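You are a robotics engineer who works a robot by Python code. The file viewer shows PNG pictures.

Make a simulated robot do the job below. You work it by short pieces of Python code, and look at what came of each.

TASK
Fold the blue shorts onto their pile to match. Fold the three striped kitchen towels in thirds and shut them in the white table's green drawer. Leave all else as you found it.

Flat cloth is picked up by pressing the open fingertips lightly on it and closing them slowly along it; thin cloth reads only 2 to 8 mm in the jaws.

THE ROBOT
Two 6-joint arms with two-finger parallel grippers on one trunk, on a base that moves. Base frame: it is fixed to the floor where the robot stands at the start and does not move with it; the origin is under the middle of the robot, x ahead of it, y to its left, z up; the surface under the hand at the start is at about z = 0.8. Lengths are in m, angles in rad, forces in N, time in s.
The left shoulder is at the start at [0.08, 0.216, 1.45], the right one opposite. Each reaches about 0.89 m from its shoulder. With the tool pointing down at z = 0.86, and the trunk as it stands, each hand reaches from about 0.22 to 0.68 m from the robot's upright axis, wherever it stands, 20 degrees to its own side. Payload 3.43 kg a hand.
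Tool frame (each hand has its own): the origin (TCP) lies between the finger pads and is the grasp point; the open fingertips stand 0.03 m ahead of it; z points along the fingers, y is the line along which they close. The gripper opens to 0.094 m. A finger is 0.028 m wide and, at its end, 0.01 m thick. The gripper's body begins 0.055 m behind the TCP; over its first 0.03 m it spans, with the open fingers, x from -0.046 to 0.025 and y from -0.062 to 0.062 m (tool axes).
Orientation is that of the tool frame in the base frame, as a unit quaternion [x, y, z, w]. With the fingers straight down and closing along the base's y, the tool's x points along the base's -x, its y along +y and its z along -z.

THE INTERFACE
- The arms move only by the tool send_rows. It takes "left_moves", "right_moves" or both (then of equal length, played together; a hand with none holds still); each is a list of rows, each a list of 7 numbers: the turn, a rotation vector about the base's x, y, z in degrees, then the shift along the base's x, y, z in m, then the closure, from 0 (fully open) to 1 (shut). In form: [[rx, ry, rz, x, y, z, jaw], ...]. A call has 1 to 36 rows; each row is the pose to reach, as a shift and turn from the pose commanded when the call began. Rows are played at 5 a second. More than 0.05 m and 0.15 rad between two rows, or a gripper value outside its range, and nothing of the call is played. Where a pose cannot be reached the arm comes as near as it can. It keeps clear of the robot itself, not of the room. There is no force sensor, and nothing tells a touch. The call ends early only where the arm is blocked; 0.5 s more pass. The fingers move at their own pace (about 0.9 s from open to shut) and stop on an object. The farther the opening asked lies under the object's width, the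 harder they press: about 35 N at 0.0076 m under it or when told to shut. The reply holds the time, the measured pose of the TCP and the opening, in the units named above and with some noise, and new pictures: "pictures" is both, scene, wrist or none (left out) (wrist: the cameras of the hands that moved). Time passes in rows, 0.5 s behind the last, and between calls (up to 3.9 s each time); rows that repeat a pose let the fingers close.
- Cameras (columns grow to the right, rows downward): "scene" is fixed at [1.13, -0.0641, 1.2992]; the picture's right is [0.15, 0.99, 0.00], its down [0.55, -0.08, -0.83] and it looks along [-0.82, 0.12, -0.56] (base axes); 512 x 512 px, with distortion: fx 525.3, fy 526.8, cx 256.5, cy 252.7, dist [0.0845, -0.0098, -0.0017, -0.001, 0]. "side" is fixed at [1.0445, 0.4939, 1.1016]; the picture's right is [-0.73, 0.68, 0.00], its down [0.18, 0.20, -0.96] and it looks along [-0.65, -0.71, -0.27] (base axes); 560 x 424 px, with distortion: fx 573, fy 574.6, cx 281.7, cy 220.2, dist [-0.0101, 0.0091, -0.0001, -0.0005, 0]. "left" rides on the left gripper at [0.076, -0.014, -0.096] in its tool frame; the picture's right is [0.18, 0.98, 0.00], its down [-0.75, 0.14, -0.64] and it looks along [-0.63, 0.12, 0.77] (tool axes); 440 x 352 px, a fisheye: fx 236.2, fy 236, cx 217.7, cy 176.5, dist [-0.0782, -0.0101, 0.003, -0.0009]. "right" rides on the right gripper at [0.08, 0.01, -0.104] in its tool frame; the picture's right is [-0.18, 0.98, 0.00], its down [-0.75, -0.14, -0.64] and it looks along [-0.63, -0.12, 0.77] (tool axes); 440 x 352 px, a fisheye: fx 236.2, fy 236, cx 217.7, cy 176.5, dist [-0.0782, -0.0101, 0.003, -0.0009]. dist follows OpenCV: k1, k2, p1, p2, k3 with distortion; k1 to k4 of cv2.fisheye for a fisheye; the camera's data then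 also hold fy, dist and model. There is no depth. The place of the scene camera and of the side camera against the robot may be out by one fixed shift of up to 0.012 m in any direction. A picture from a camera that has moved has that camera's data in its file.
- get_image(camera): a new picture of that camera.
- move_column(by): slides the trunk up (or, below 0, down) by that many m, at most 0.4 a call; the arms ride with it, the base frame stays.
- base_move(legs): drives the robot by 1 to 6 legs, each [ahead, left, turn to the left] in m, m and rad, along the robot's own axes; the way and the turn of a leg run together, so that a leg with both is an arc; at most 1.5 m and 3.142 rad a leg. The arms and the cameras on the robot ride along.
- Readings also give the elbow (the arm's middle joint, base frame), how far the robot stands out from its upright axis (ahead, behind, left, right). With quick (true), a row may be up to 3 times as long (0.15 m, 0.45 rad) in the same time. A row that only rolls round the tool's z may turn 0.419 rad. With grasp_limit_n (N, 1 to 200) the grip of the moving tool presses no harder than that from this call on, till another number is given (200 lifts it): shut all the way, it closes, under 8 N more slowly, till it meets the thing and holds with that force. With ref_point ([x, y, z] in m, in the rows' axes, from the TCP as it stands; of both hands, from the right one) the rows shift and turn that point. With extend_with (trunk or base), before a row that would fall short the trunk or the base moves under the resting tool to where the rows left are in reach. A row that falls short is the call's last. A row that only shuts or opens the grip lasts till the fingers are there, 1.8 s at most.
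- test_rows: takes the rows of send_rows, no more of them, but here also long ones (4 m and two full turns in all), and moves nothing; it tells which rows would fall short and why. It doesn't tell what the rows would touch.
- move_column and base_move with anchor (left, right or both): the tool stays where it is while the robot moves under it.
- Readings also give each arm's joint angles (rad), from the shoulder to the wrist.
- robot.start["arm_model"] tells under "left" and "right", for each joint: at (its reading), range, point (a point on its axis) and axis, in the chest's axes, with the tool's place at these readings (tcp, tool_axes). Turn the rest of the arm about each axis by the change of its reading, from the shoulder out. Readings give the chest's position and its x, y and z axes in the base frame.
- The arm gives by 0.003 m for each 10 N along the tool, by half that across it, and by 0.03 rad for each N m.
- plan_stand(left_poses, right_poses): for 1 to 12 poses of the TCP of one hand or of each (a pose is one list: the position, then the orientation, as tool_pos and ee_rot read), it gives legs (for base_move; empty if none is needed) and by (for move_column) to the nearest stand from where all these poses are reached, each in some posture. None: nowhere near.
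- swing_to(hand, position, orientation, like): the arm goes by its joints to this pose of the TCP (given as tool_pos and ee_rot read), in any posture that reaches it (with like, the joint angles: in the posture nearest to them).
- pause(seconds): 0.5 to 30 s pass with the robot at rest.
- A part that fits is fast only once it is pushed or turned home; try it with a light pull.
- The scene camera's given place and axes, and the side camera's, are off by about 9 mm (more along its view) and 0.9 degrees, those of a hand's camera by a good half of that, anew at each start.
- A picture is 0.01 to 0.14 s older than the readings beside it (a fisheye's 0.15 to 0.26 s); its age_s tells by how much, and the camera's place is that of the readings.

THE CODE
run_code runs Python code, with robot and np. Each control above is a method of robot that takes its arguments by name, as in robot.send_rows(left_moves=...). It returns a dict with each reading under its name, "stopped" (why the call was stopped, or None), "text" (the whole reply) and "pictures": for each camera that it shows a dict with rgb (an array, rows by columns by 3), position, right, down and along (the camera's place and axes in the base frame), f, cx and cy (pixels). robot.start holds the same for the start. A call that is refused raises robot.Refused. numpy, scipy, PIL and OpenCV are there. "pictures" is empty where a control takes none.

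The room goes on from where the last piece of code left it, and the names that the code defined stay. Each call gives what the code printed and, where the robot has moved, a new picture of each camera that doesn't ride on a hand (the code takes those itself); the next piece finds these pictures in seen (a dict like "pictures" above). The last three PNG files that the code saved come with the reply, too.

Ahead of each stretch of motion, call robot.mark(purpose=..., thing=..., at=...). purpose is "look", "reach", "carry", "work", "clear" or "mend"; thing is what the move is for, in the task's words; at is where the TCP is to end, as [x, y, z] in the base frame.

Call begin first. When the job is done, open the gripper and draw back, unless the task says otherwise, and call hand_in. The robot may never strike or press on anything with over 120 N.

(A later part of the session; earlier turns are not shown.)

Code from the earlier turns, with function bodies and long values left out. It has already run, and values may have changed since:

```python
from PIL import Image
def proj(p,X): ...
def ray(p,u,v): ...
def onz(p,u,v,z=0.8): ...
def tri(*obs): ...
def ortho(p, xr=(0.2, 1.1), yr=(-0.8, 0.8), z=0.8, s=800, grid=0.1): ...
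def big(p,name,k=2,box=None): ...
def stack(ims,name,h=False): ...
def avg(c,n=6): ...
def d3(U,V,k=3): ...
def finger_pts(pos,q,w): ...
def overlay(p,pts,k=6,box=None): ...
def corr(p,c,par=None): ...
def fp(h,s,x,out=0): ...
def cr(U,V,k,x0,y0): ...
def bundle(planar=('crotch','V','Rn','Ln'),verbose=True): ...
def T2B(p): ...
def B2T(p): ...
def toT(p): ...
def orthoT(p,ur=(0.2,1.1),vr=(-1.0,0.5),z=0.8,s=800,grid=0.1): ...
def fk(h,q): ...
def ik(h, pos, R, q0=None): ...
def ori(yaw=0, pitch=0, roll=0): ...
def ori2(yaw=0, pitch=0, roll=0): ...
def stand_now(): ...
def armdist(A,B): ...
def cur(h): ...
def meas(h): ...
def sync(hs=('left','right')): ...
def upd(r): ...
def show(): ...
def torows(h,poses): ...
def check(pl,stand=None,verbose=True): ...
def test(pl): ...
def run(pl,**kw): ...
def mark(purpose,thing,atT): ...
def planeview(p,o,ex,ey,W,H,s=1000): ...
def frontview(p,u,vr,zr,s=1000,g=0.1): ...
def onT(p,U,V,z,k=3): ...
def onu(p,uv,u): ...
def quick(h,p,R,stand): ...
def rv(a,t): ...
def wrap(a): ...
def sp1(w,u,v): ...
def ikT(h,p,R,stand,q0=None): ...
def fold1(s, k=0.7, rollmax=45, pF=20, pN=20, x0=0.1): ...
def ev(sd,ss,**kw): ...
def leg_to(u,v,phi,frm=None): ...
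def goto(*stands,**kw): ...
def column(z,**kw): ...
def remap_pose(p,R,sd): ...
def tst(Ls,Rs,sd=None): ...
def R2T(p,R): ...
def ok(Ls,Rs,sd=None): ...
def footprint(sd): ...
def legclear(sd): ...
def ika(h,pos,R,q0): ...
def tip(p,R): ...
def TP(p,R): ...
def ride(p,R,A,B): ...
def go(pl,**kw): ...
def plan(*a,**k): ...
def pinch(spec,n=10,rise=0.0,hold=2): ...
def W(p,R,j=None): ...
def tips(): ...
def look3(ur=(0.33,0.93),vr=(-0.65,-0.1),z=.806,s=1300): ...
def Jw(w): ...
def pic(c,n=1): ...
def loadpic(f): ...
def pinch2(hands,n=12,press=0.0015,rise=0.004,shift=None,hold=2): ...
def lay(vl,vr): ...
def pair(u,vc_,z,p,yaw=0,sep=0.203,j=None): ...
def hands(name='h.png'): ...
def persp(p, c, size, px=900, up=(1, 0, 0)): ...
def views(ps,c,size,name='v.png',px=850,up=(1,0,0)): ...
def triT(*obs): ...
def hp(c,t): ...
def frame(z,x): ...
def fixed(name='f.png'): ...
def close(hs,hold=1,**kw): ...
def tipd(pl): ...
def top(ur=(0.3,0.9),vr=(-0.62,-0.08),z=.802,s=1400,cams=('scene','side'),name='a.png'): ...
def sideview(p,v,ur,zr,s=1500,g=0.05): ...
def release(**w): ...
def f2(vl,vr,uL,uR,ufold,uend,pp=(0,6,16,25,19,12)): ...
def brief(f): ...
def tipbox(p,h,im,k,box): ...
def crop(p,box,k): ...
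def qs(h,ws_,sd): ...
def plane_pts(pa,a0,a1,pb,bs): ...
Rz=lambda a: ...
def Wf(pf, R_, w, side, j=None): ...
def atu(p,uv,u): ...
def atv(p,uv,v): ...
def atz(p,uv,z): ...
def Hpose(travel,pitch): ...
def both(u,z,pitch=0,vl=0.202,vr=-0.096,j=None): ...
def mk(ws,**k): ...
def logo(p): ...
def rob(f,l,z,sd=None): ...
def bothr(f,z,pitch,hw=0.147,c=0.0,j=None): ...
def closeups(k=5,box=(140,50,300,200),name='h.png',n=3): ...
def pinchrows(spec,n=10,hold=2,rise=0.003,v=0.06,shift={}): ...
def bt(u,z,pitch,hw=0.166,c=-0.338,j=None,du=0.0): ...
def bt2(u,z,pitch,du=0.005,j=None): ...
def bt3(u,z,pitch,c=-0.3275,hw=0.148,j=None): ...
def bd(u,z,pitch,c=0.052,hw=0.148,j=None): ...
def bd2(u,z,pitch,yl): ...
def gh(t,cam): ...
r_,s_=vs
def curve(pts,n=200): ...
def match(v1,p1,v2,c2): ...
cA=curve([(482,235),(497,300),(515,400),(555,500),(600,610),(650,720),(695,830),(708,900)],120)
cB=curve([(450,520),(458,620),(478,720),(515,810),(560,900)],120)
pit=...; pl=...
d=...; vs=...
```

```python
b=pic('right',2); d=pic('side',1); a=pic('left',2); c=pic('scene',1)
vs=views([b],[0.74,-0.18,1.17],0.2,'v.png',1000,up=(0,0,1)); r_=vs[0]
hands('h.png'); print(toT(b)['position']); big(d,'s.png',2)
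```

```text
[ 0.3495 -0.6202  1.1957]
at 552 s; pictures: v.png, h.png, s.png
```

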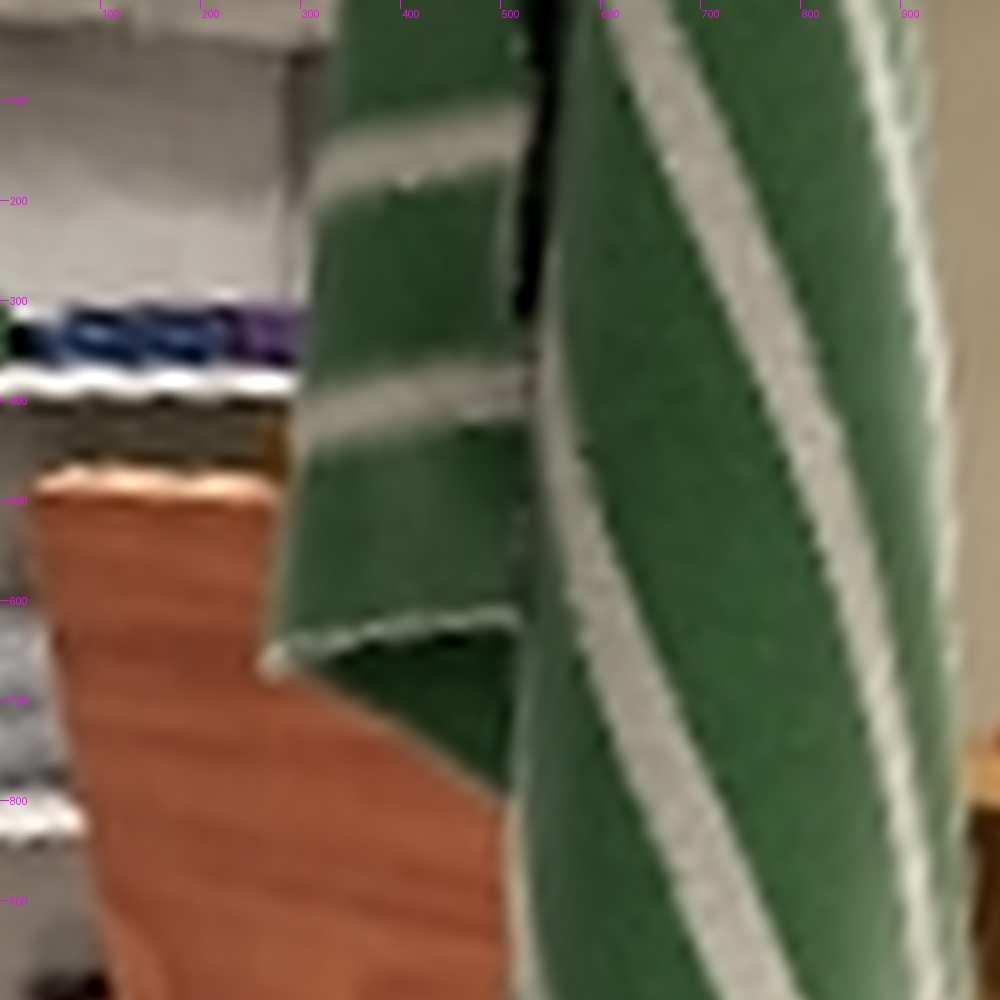

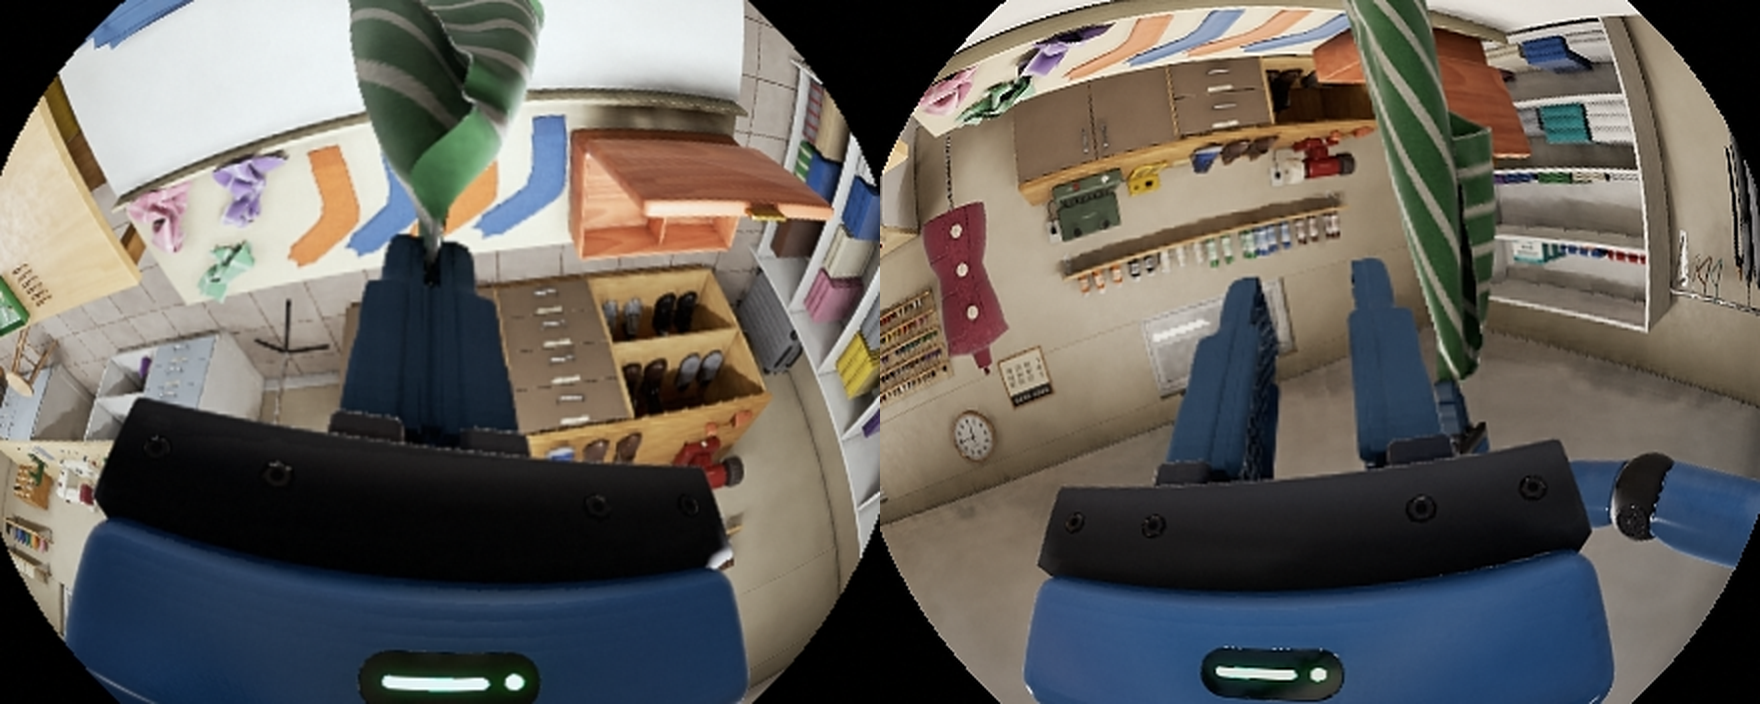

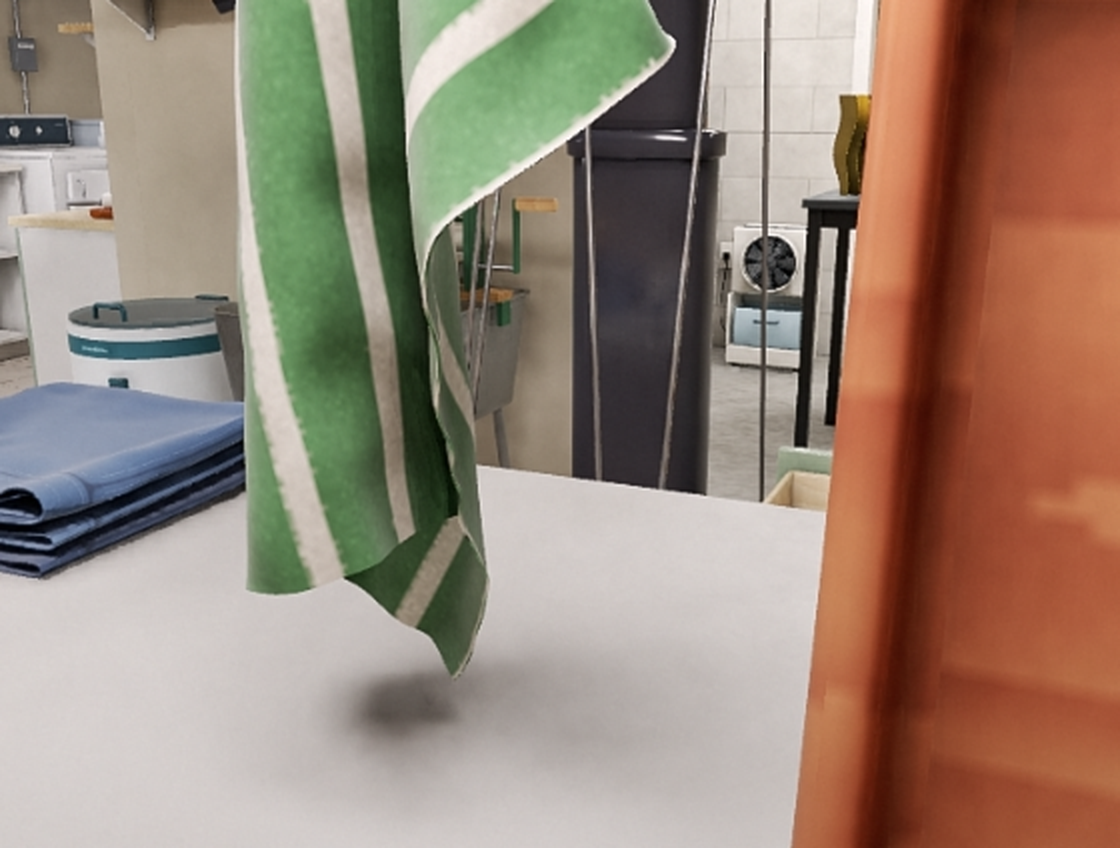

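```python
print('bend now',triT((r_,270,665),(d,337,22)))
b0=gh(526.3,'right'); c0=gh(526.3,'scene')
v0=views([b0,c0],[0.83,-0.22,1.15],0.16,'v.png',900,up=(0,0,1))
```

```text
bend now (array([ 0.7454, -0.097 ,  1.1281]), [0.0021, 0.0021])
at 552 s; pictures: v.png
```

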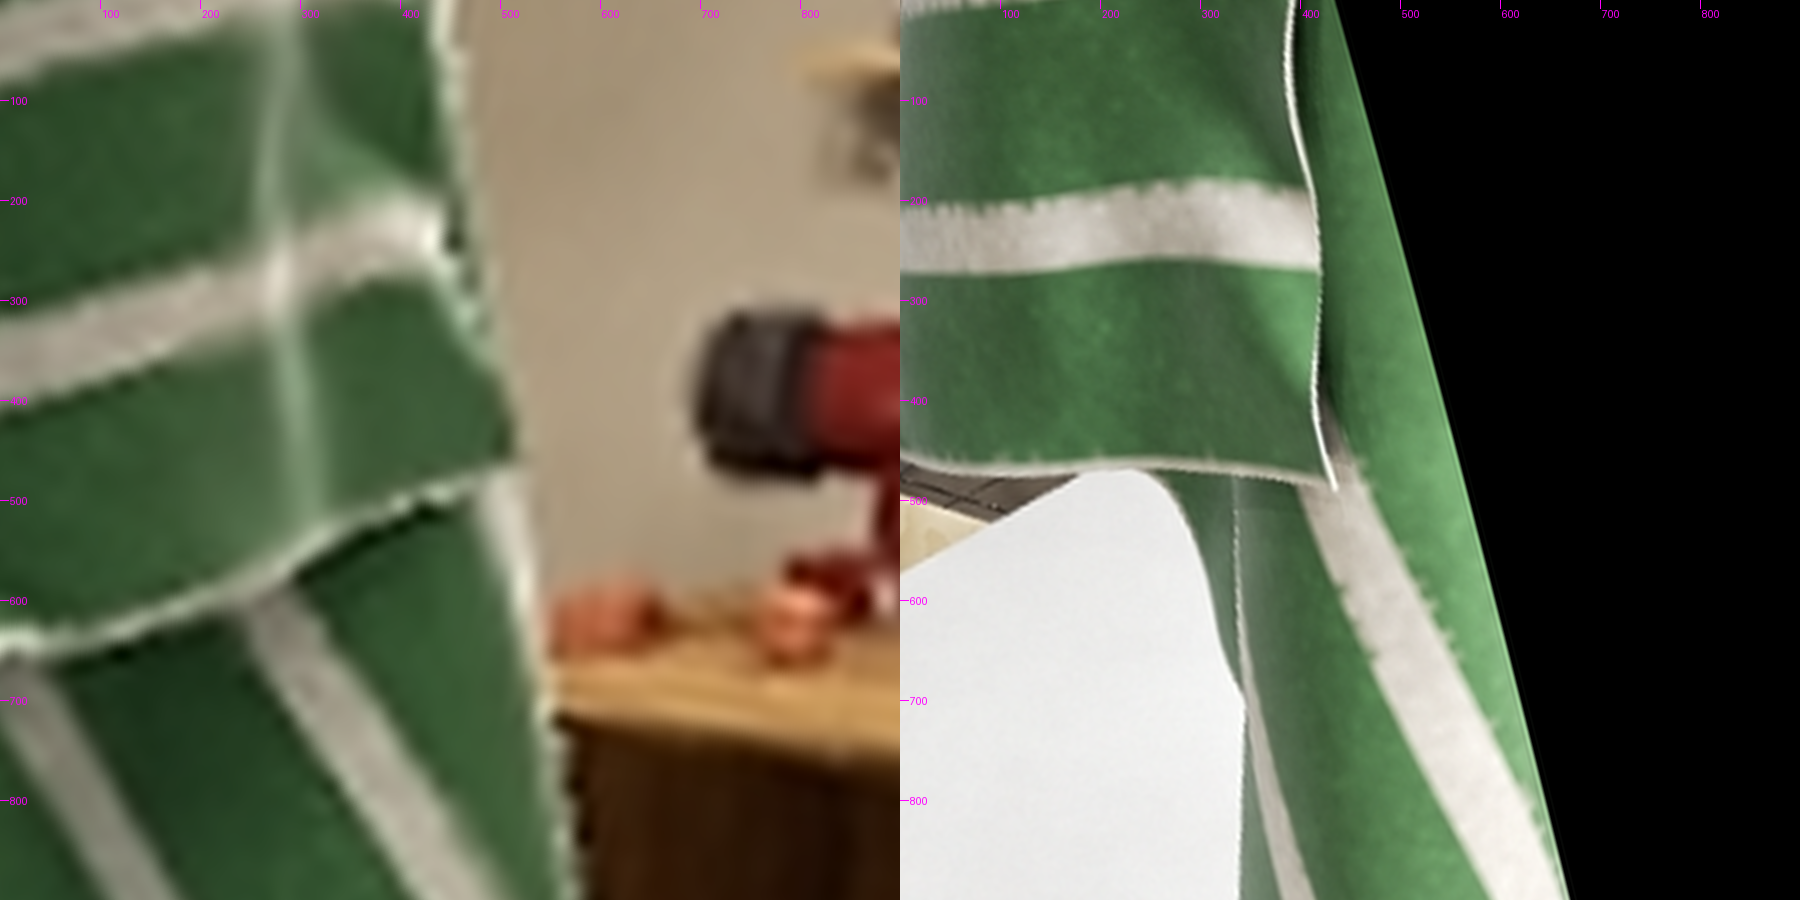

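```python
Lw=[W([0.76,-0.22,1.41],ori(-20,24)),W([0.66,-0.25,1.33],ori(-15,36)),W([0.56,-0.29,1.24],ori(-5,36)),W([0.475,-0.32,1.175],ori(10,33))]
Rw=[W([0.48,-0.57,1.20],Rz(30)*ori(15,58)),W([0.47,-0.59,1.13],Rz(20)*ori(40,40)),W([0.47,-0.60,1.06],Rz(10)*ori(65,24)),W([0.47,-0.60,1.00],ori(90,12),Jw(0.036))]
pl=plan(L=Lw,R=Rw,v=[0.12,0.15,0.15,0.13],w=0.62); test(pl); check(pl)
```

```text
left hand would fall short: row 2, 3, 4, 5, 6, 7, 8, 9, 10, 11, 12, 13, 14, 15, 16, 17, 18, 19 (row 2: joint 5 at its end (1 is at the shoulder); short by 0.013 m and 0.035 rad; another posture of the arm reaches the last pose; with extend_with the robot looks for a place from which the rows are in reach)
rows 19 ik err [0.0181 0.    ] at [6 0] arm dist 0.281 at 18 elbow z 1.137 dq 0.19 
  end q {'left': array([-0.42,  0.08,  0.  ,  2.4 , -0.24, -1.94,  0.45]), 'right': array([-0.1 , -0.01,  0.  ,  1.99, -0.02, -1.77, -1.48])}
at 552 s; pictures: scene, side
```

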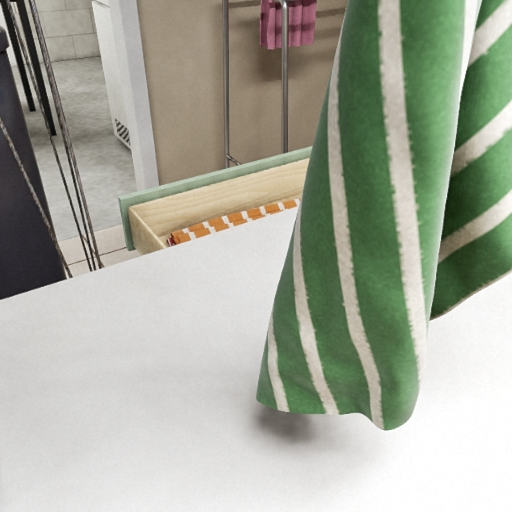

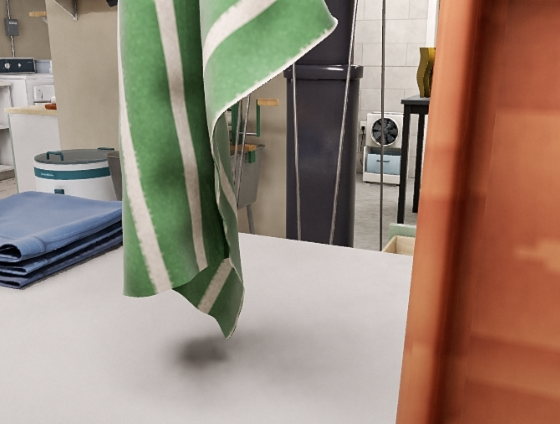

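```python
Lw=[W([0.80,-0.215,1.385],ori(-20,23)),W([0.69,-0.245,1.315],ori(-20,40)),W([0.57,-0.285,1.235],ori(-15,42)),W([0.475,-0.32,1.175],ori(0,37))]
pl=plan(L=Lw,R=Rw,v=[0.12,0.15,0.15,0.13],w=0.62); check(pl)
mark('work','green striped towel',[0.46,-0.32,1.2])
if go(pl):
    tips(); fixed('f.png'); hands('h.png')
```

```text
rows 21 ik err [0.0011 0.    ] at [0 0] arm dist 0.280 at 20 elbow z 1.137 dq 0.19 
  end q {'left': array([-0.44,  0.03,  0.  ,  2.43, -0.27, -1.85,  0.29]), 'right': array([-0.1 , -0.01,  0.  ,  1.99, -0.02, -1.77, -1.48])}
every row is in reach
t 557.0 stopped None stand [ 0.003  -0.4168 -0.0278  1.501 ]
left T [ 0.4571 -0.3195  1.199 ] err [0.0001 0.0005 0.    ] rot err 0.2 w 0.0027 q [-0.43  0.03  0.    2.43 -0.27 -1.85  0.28]
right T [ 0.4637 -0.5996  1.0294] err [-0.0001  0.0004  0.0001] rot err 0.3 w 0.0361 q [-0.11 -0.01  0.    1.99 -0.02 -1.77 -1.47]
left tip [ 0.4751 -0.3195  1.175 ] z [ 0.6003  0.0016 -0.7998] y [-0.0001  1.      0.0019]
right tip [ 0.47   -0.5995  1.0001] z [ 0.2113  0.0011 -0.9774] y [-0.9774  0.0035 -0.2113]
at 560 s; pictures: scene, side, f.png, h.png
```

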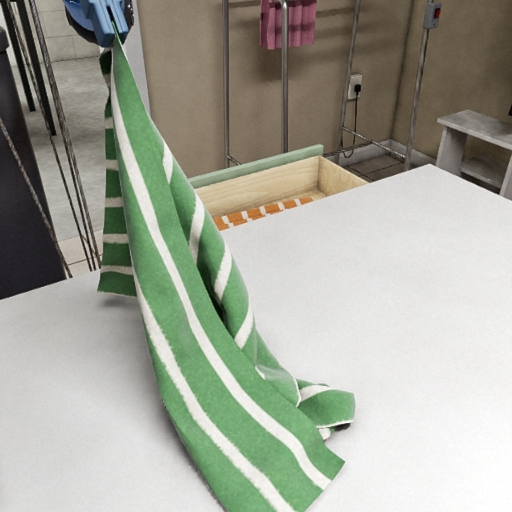

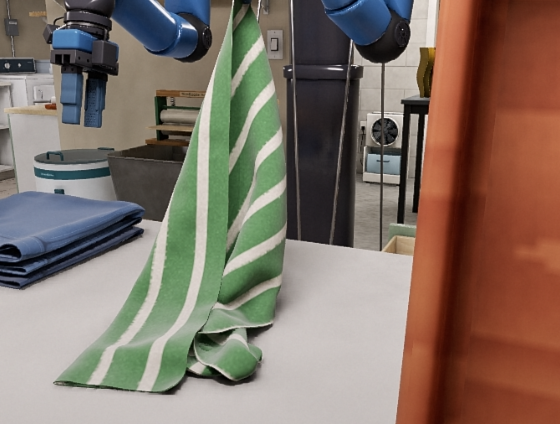

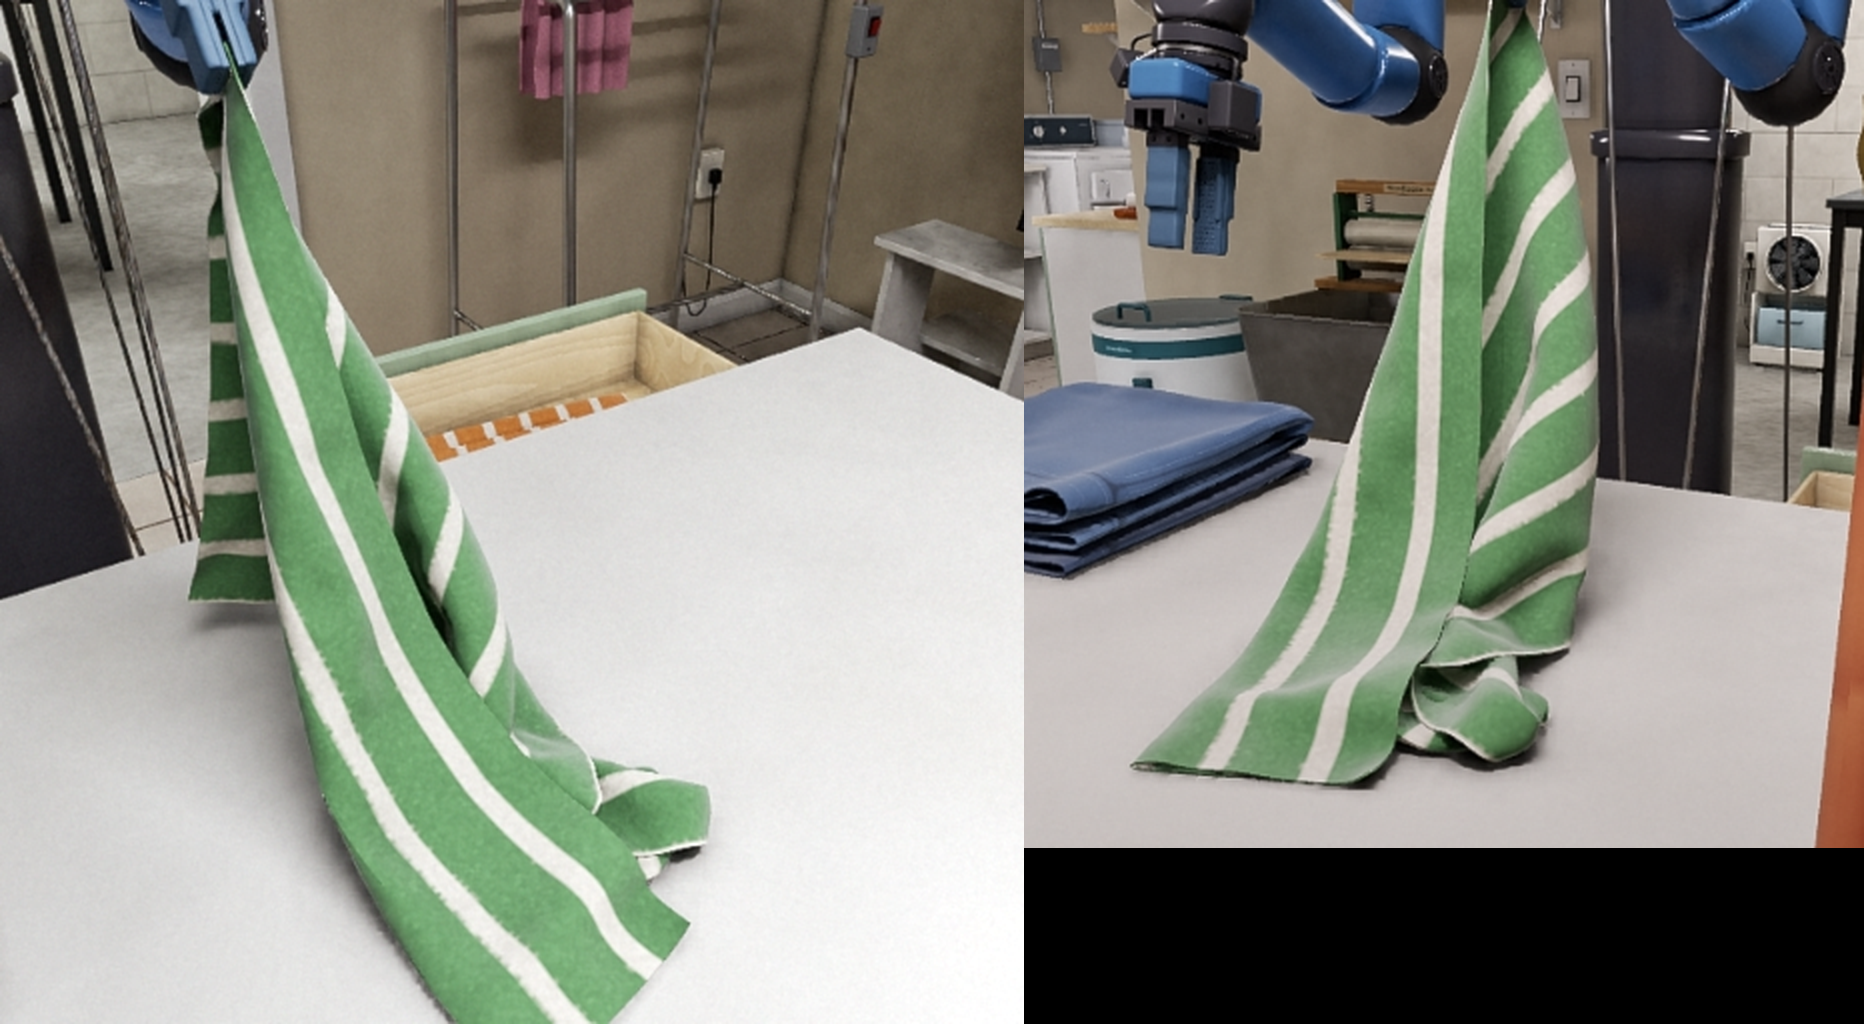

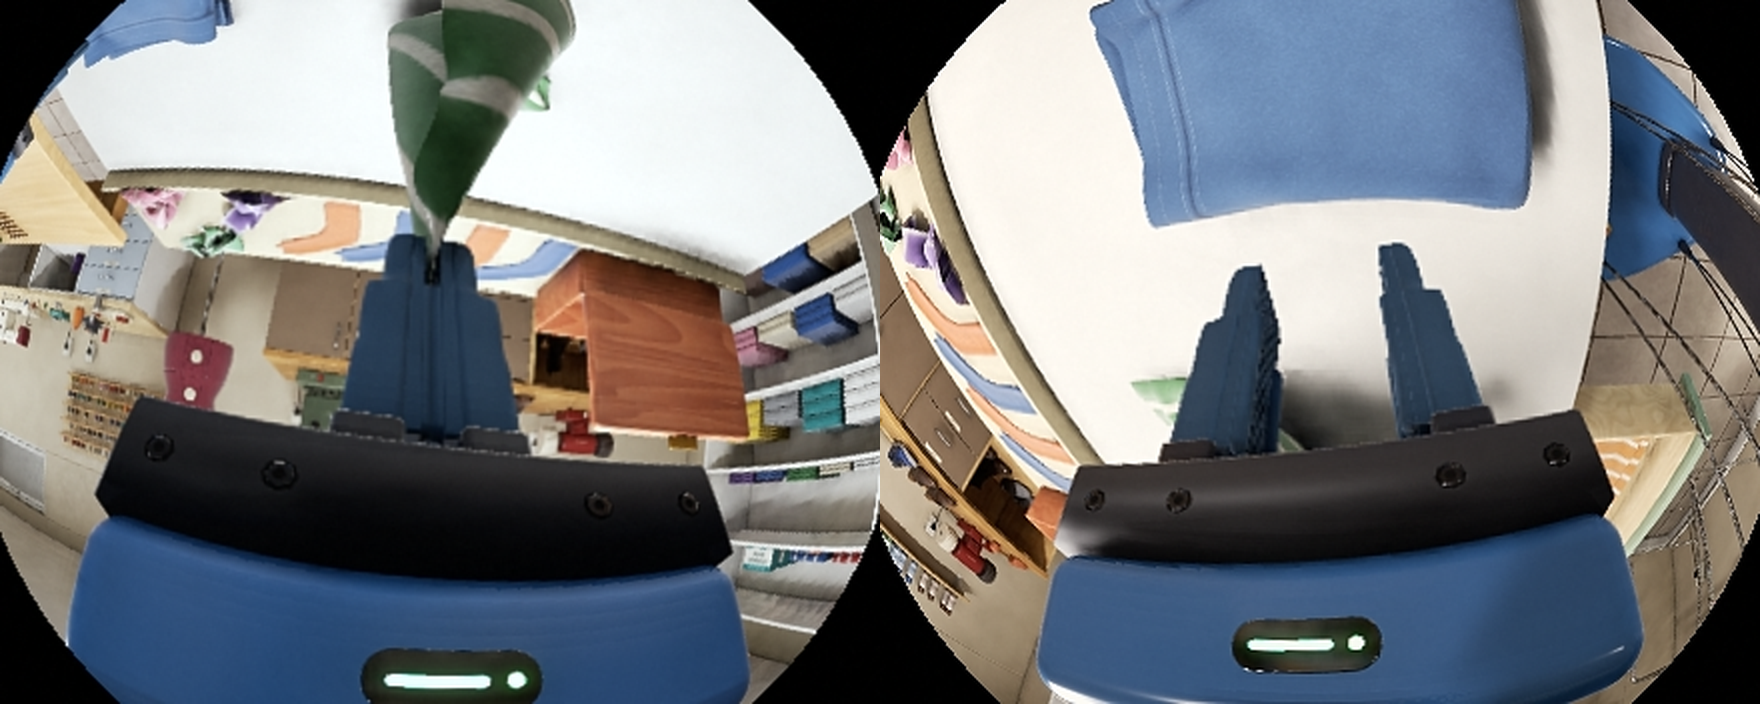

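```python
c=pic('scene',2); a=pic('left',1)
big(c,'s.png',6,(80,200,170,330))
ap=meas('left')[0]+0.03*meas('left')[1].apply([0,0,1])
for z in (0.82,0.83,0.84,0.85,0.86):
    X=atz(c,(95,300),z); print(z,X.round(3),round(np.linalg.norm(X-ap),3),atz(c,(136,299),z).round(3))
print('shadow',atz(c,(100,315),0.8),atz(c,(135,310),0.8))
```

```text
0.82 [ 0.395 -0.377  0.82 ] 0.368 [ 0.423 -0.327  0.82 ]
0.83 [ 0.408 -0.379  0.83 ] 0.357 [ 0.435 -0.331  0.83 ]
0.84 [ 0.42  -0.382  0.84 ] 0.345 [ 0.448 -0.334  0.84 ]
0.85 [ 0.433 -0.384  0.85 ] 0.334 [ 0.46  -0.338  0.85 ]
0.86 [ 0.446 -0.386  0.86 ] 0.323 [ 0.472 -0.341  0.86 ]
shadow [ 0.4055 -0.3766  0.8   ] [ 0.4214 -0.3309  0.8   ]
at 560 s; pictures: s.png
```

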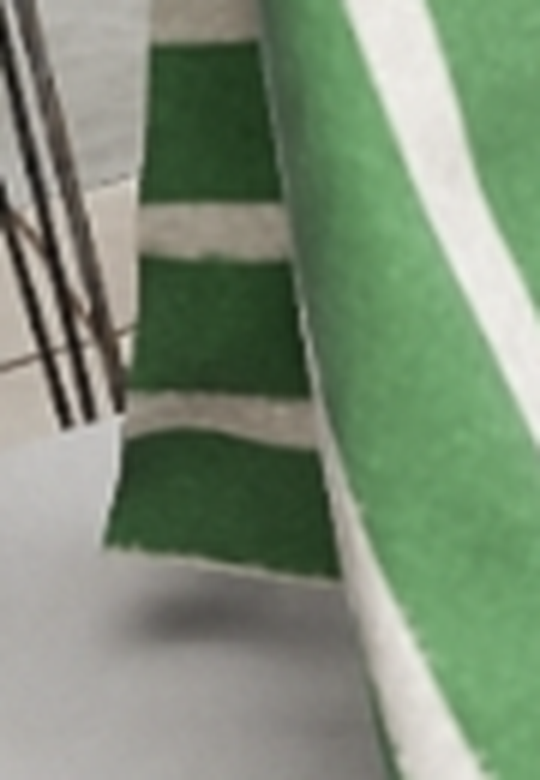

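```python
mark('reach','green striped towel',[0.42,-0.375,0.885])
RGr=Rz(-20)*ori(90,0,42)
pl=plan(R=[W([0.42,-0.52,0.94],Rz(-10)*ori(90,4,22)),W([0.395,-0.445,0.885],RGr,Jw(0.034))],v=0.15,w=0.55); check(pl)
if go(pl):
    tips(); b=pic('right',2); c=pic('scene',1); d=pic('side',1); print(toT(b)['position'])
    big(b,'h.png',3); vs=views([b,c,d],[0.42,-0.37,0.87],0.2,'v.png',650,up=(0,0,1))
```

```text
rows 11 ik err [0. 0.] at [0 0] arm dist 0.281 at 2 elbow z 1.137 dq 0.12 
  end q {'left': array([-0.44,  0.03,  0.  ,  2.43, -0.27, -1.85,  0.29]), 'right': array([-0.15, -0.23,  0.  ,  1.67,  0.7 , -1.14, -1.28])}
every row is in reach
t 563.0 stopped None stand [ 0.003  -0.4168 -0.0278  1.501 ]
left T [ 0.4573 -0.3195  1.1986] err [ 0.0004  0.0005 -0.0004] rot err 0.2 w 0.0027 q [-0.43  0.03  0.    2.43 -0.27 -1.85  0.28]
right T [ 0.3886 -0.4641  0.9076] err [ 0.0005 -0.0002  0.0003] rot err 0.2 w 0.0342 q [-0.16 -0.23  0.    1.66  0.7  -1.14 -1.27]
left tip [ 0.4753 -0.3195  1.1746] z [ 0.6003  0.0016 -0.7998] y [-0.0001  1.      0.0019]
right tip [ 0.3954 -0.4452  0.8853] z [ 0.2264  0.6279 -0.7446] y [-0.9397  0.3419  0.0026]
[ 0.3334 -0.5799  0.9295]
at 563 s; pictures: scene, side, h.png, v.png
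```

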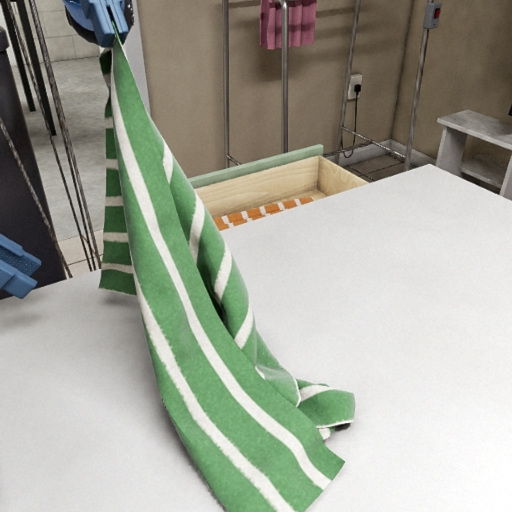

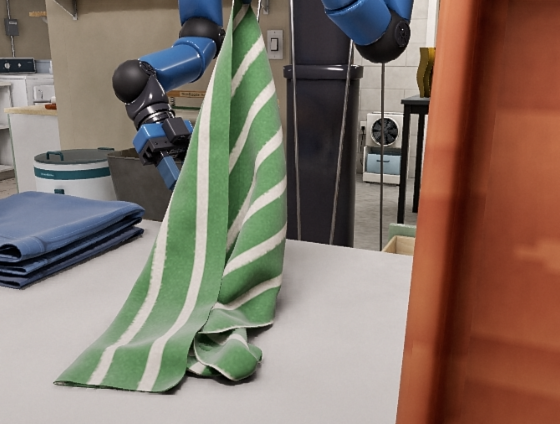

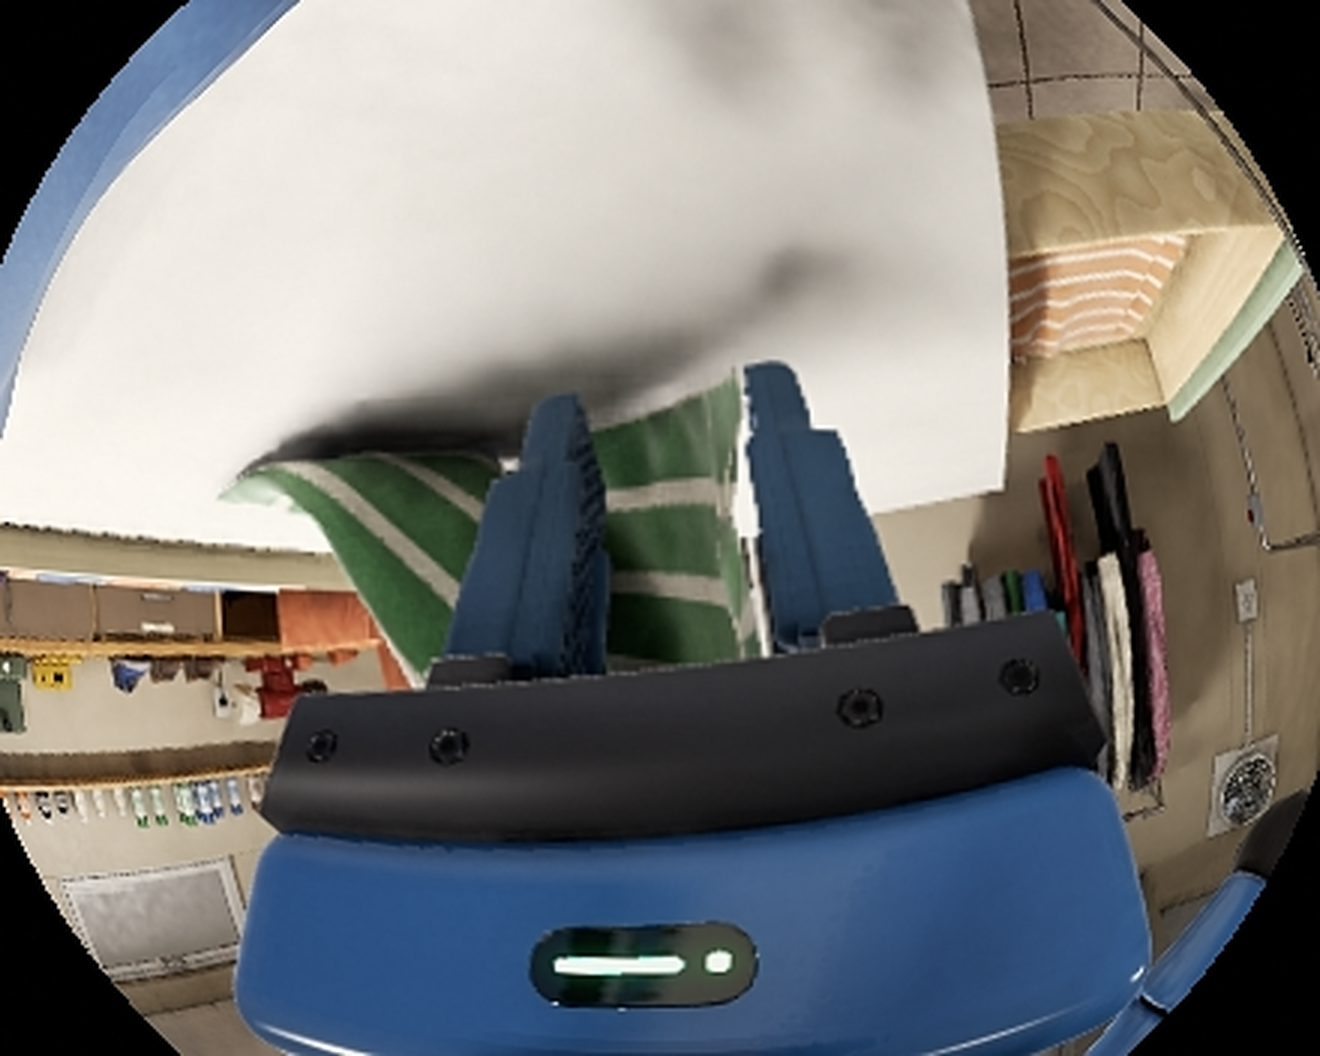

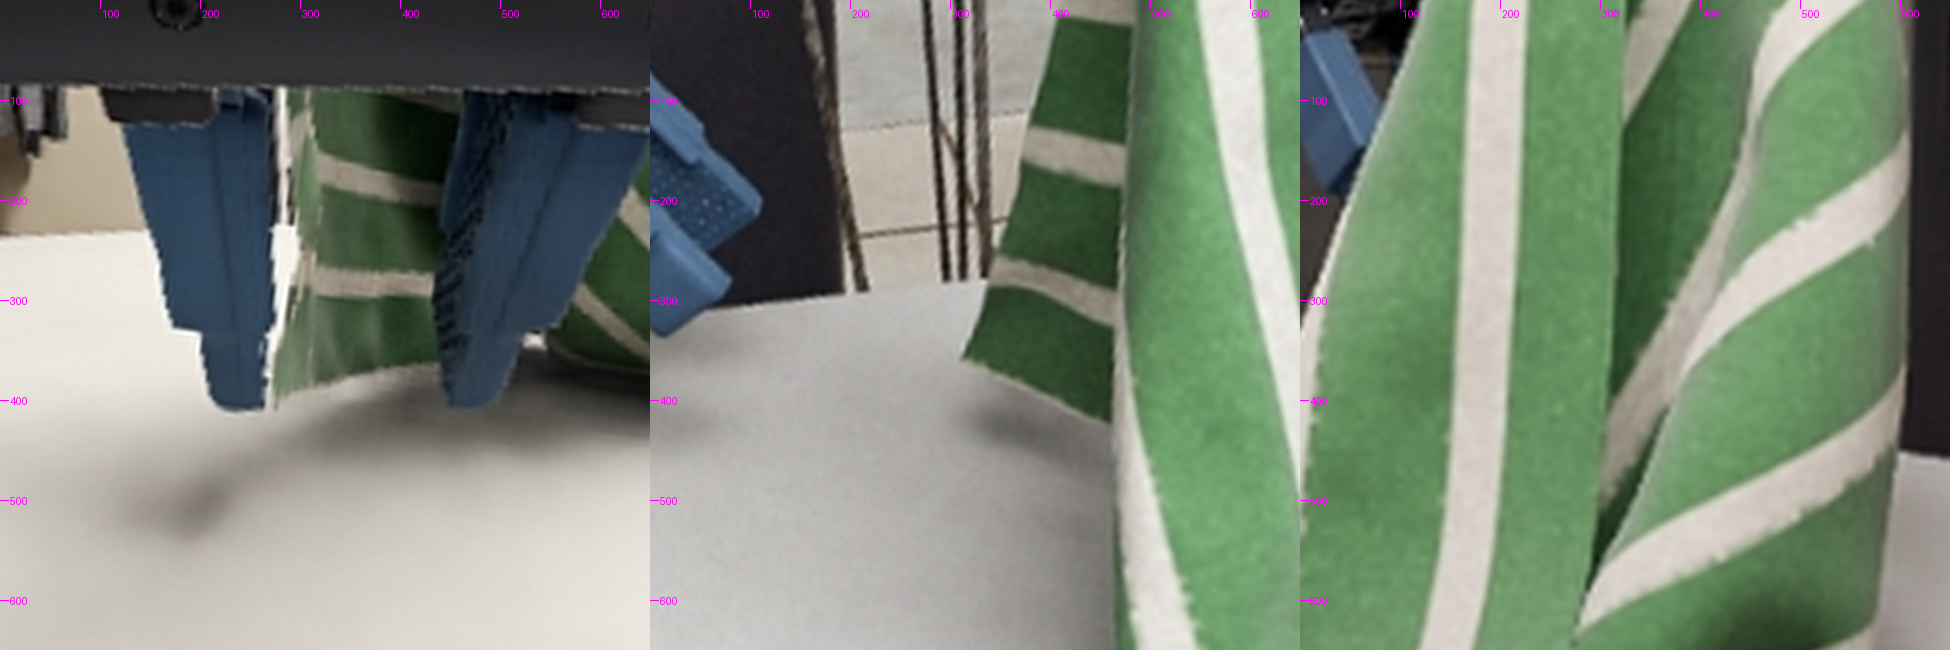

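```python
r_,s_,_=vs
Cc,e=triT((r_,275,408),(s_,312,357)); print('corner',Cc,e)
print('stripe1 end',triT((r_,300,270),(s_,340,268)),triT((r_,310,270),(s_,340,268)))
print('stripe2 end',triT((r_,300,140),(s_,373,140)),triT((r_,312,165),(s_,373,140)))
hem=curve([(275,408),(300,388),(330,378),(380,370),(430,362)],150)
for p1 in [(350,375),(400,398),(455,422)]:
    X,e,q=match(s_,p1,r_,hem); print(p1,X.round(3),round(e,4),q.round())
Image.fromarray(r_['rgb']).crop((230,80,460,440)).resize((920,1440),Image.BICUBIC).save('z.png')
```

```text
corner [ 0.4032 -0.3707  0.8455] [0.0001, 0.0001]
stripe1 end (array([ 0.4143, -0.364 ,  0.8864]), [0.0, 0.0]) (array([ 0.4168, -0.3647,  0.8871]), [0.0009, 0.0009])
stripe2 end (array([ 0.4162, -0.3549,  0.9279]), [0.0035, 0.0035]) (array([ 0.4174, -0.3558,  0.924 ]), [0.0076, 0.0076])
(350, 375) [ 0.418 -0.361  0.848] 0.0 [307. 386.]
(400, 398) [ 0.427 -0.347  0.843] 0.0 [317. 382.]
(455, 422) [ 0.435 -0.331  0.838] 0.0 [323. 380.]
at 563 s; pictures: z.png
```

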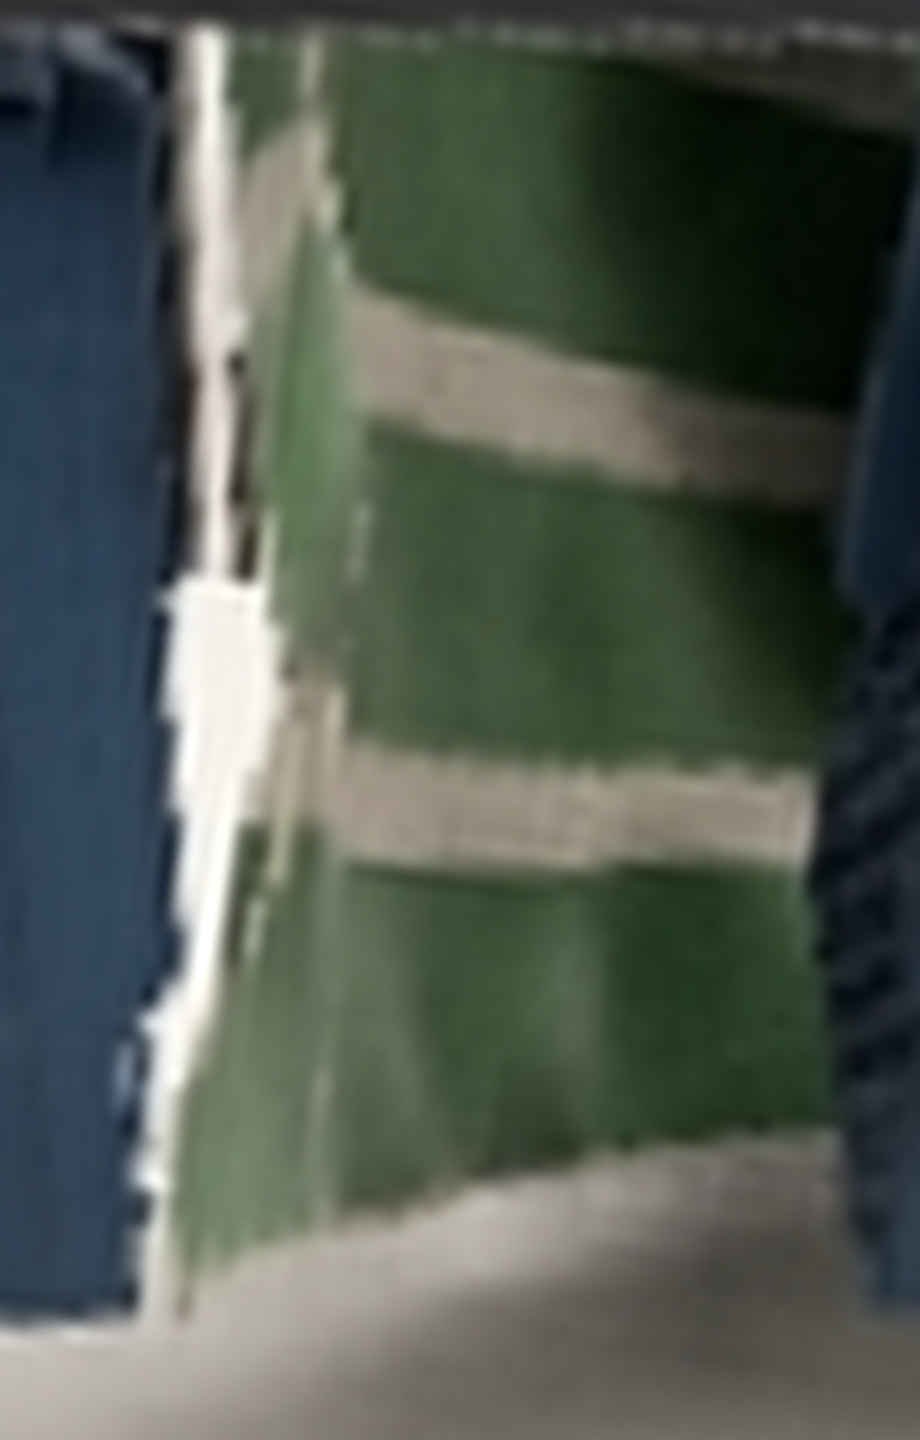

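```python
az=58; dr=np.array([np.cos(np.radians(az)),np.sin(np.radians(az)),0]); RGr=Rz(az-90)*ori(90,0,57)
tg=np.array([0.4175,-0.355,0.849])
pl=plan(R=[W(tg-0.05*dr+[0,0,0.012],RGr),W(tg,RGr)],v=[0.08,0.06],w=0.4); check(pl)
if go(pl):
    tips(); b=pic('right',1); c=pic('scene',1)
    vs=views([b,c],[0.415,-0.36,0.865],0.14,'v.png',800,up=(0,0,1))
```

```text
rows 12 ik err [0. 0.] at [0 0] arm dist 0.315 at 0 elbow z 1.137 dq 0.11 
  end q {'left': array([-0.44,  0.03,  0.  ,  2.43, -0.27, -1.85,  0.29]), 'right': array([-0.45, -0.16,  0.  ,  1.32,  1.12, -0.52, -1.4 ])}
every row is in reach
t 565.8 stopped None stand [ 0.003  -0.4168 -0.0278  1.501 ]
left T [ 0.4573 -0.3195  1.1986] err [ 0.0004  0.0005 -0.0004] rot err 0.2 w 0.0027 q [-0.43  0.03  0.    2.43 -0.27 -1.85  0.28]
right T [ 0.4047 -0.3761  0.8651] err [ 0.0006  0.0003 -0.0002] rot err 0.5 w 0.0342 q [-0.46 -0.16  0.    1.32  1.1  -0.52 -1.38]
left tip [ 0.4753 -0.3195  1.1746] z [ 0.6003  0.0016 -0.7998] y [-0.0001  1.      0.0019]
right tip [ 0.4179 -0.3548  0.8486] z [ 0.4405  0.71   -0.5494] y [-0.8509  0.5252 -0.0036]
at 566 s; pictures: scene, side, v.png
```

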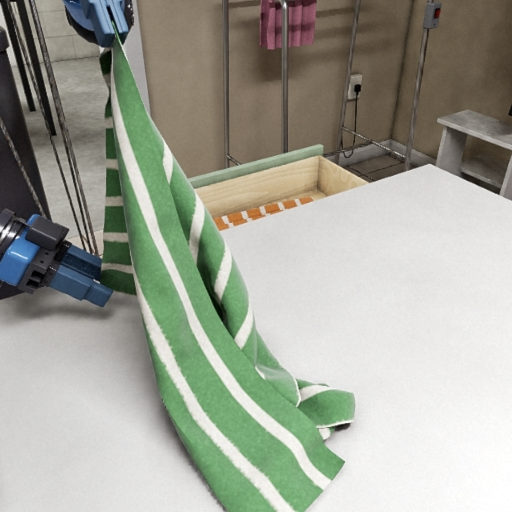

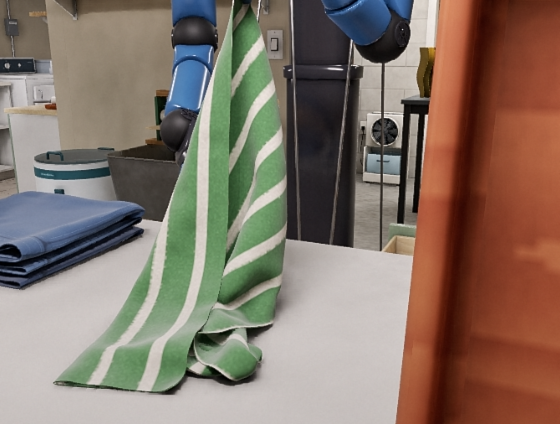

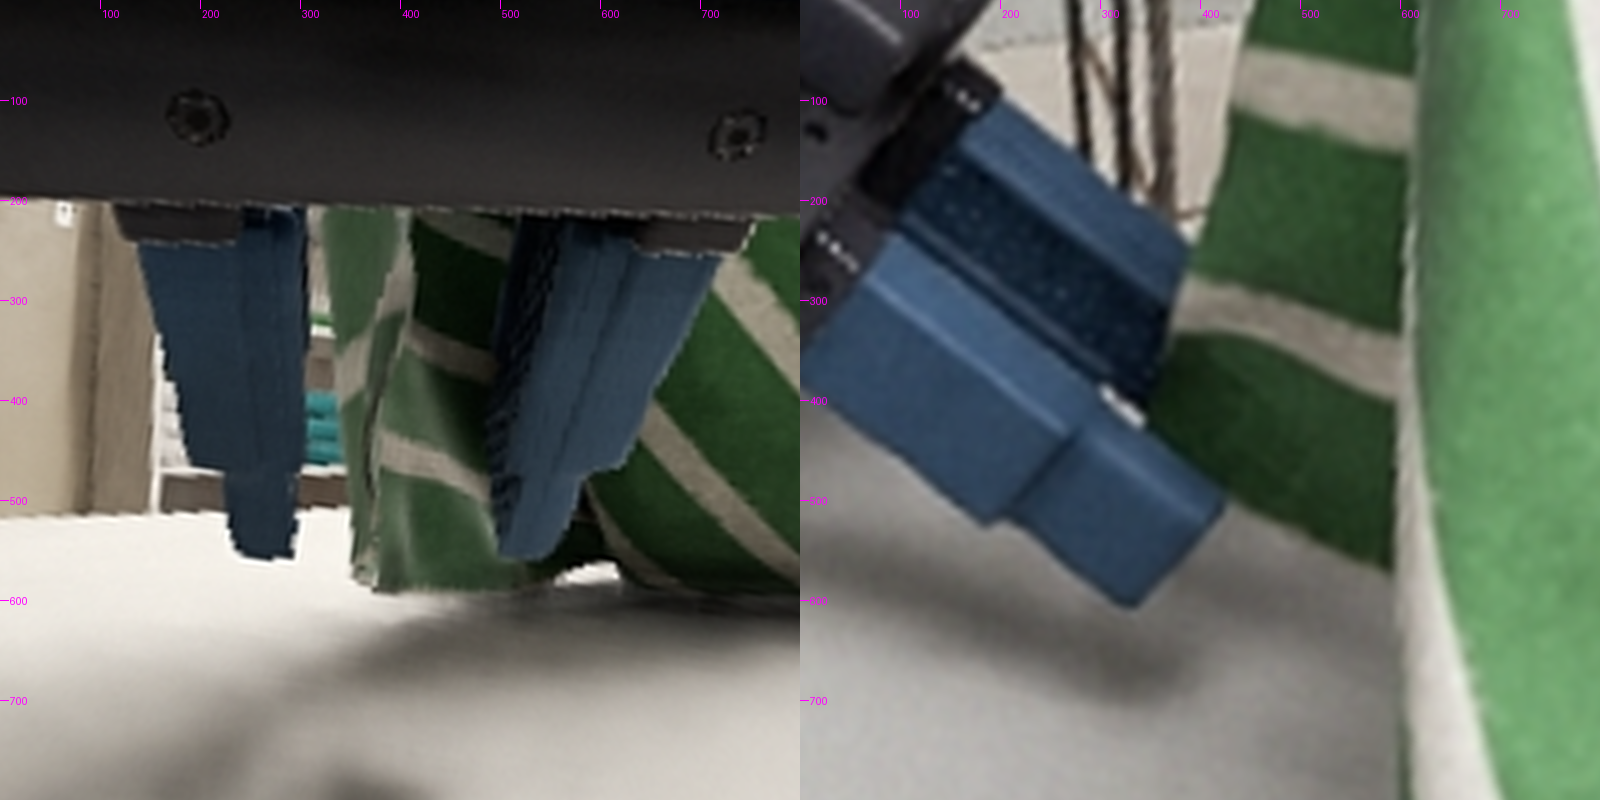

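```python
r2,s2=vs
for q in [(352,578),(375,585),(365,575)]:
    X,e=triT((r_,275,408),(r2,*q)); X2,e2=triT((s_,312,357),(r2,*q)); p_,R_=meas('right'); print(q,X.round(4),e,X2.round(4),e2,R_.inv().apply(X2-p_).round(4))
X,e=triT((s2,375,305),(r2,380,440)); print('stripe',X,e,R_.inv().apply(X-p_).round(4))
Image.fromarray(r2['rgb']).crop((200,380,620,640)).resize((1470,910),Image.BICUBIC).save('z.png')
p=b; box=(170,70,290,170); im=Image.fromarray(p['rgb']).crop(box).resize((960,800),Image.BICUBIC); tipbox(p,'right',im,8,box).save('h.png')
```

```text
(352, 578) [ 0.4125 -0.3467  0.8342] [0.0017, 0.0017] [ 0.3969 -0.3702  0.8384] [0.0022, 0.0022] [0.0218 0.0099 0.0154]
(375, 585) [ 0.4111 -0.3541  0.8353] [0.0036, 0.0036] [ 0.3991 -0.3712  0.8384] [0.0038, 0.0038] [0.0216 0.0074 0.0156]
(365, 575) [ 0.4109 -0.3525  0.8359] [0.0024, 0.0024] [ 0.3985 -0.3707  0.8391] [0.0027, 0.0027] [0.0209 0.0082 0.0154]
stripe [ 0.4016 -0.3635  0.8653] [0.0095, 0.0095] [-0.0052  0.0093  0.0074]
at 566 s; pictures: z.png, h.png
```

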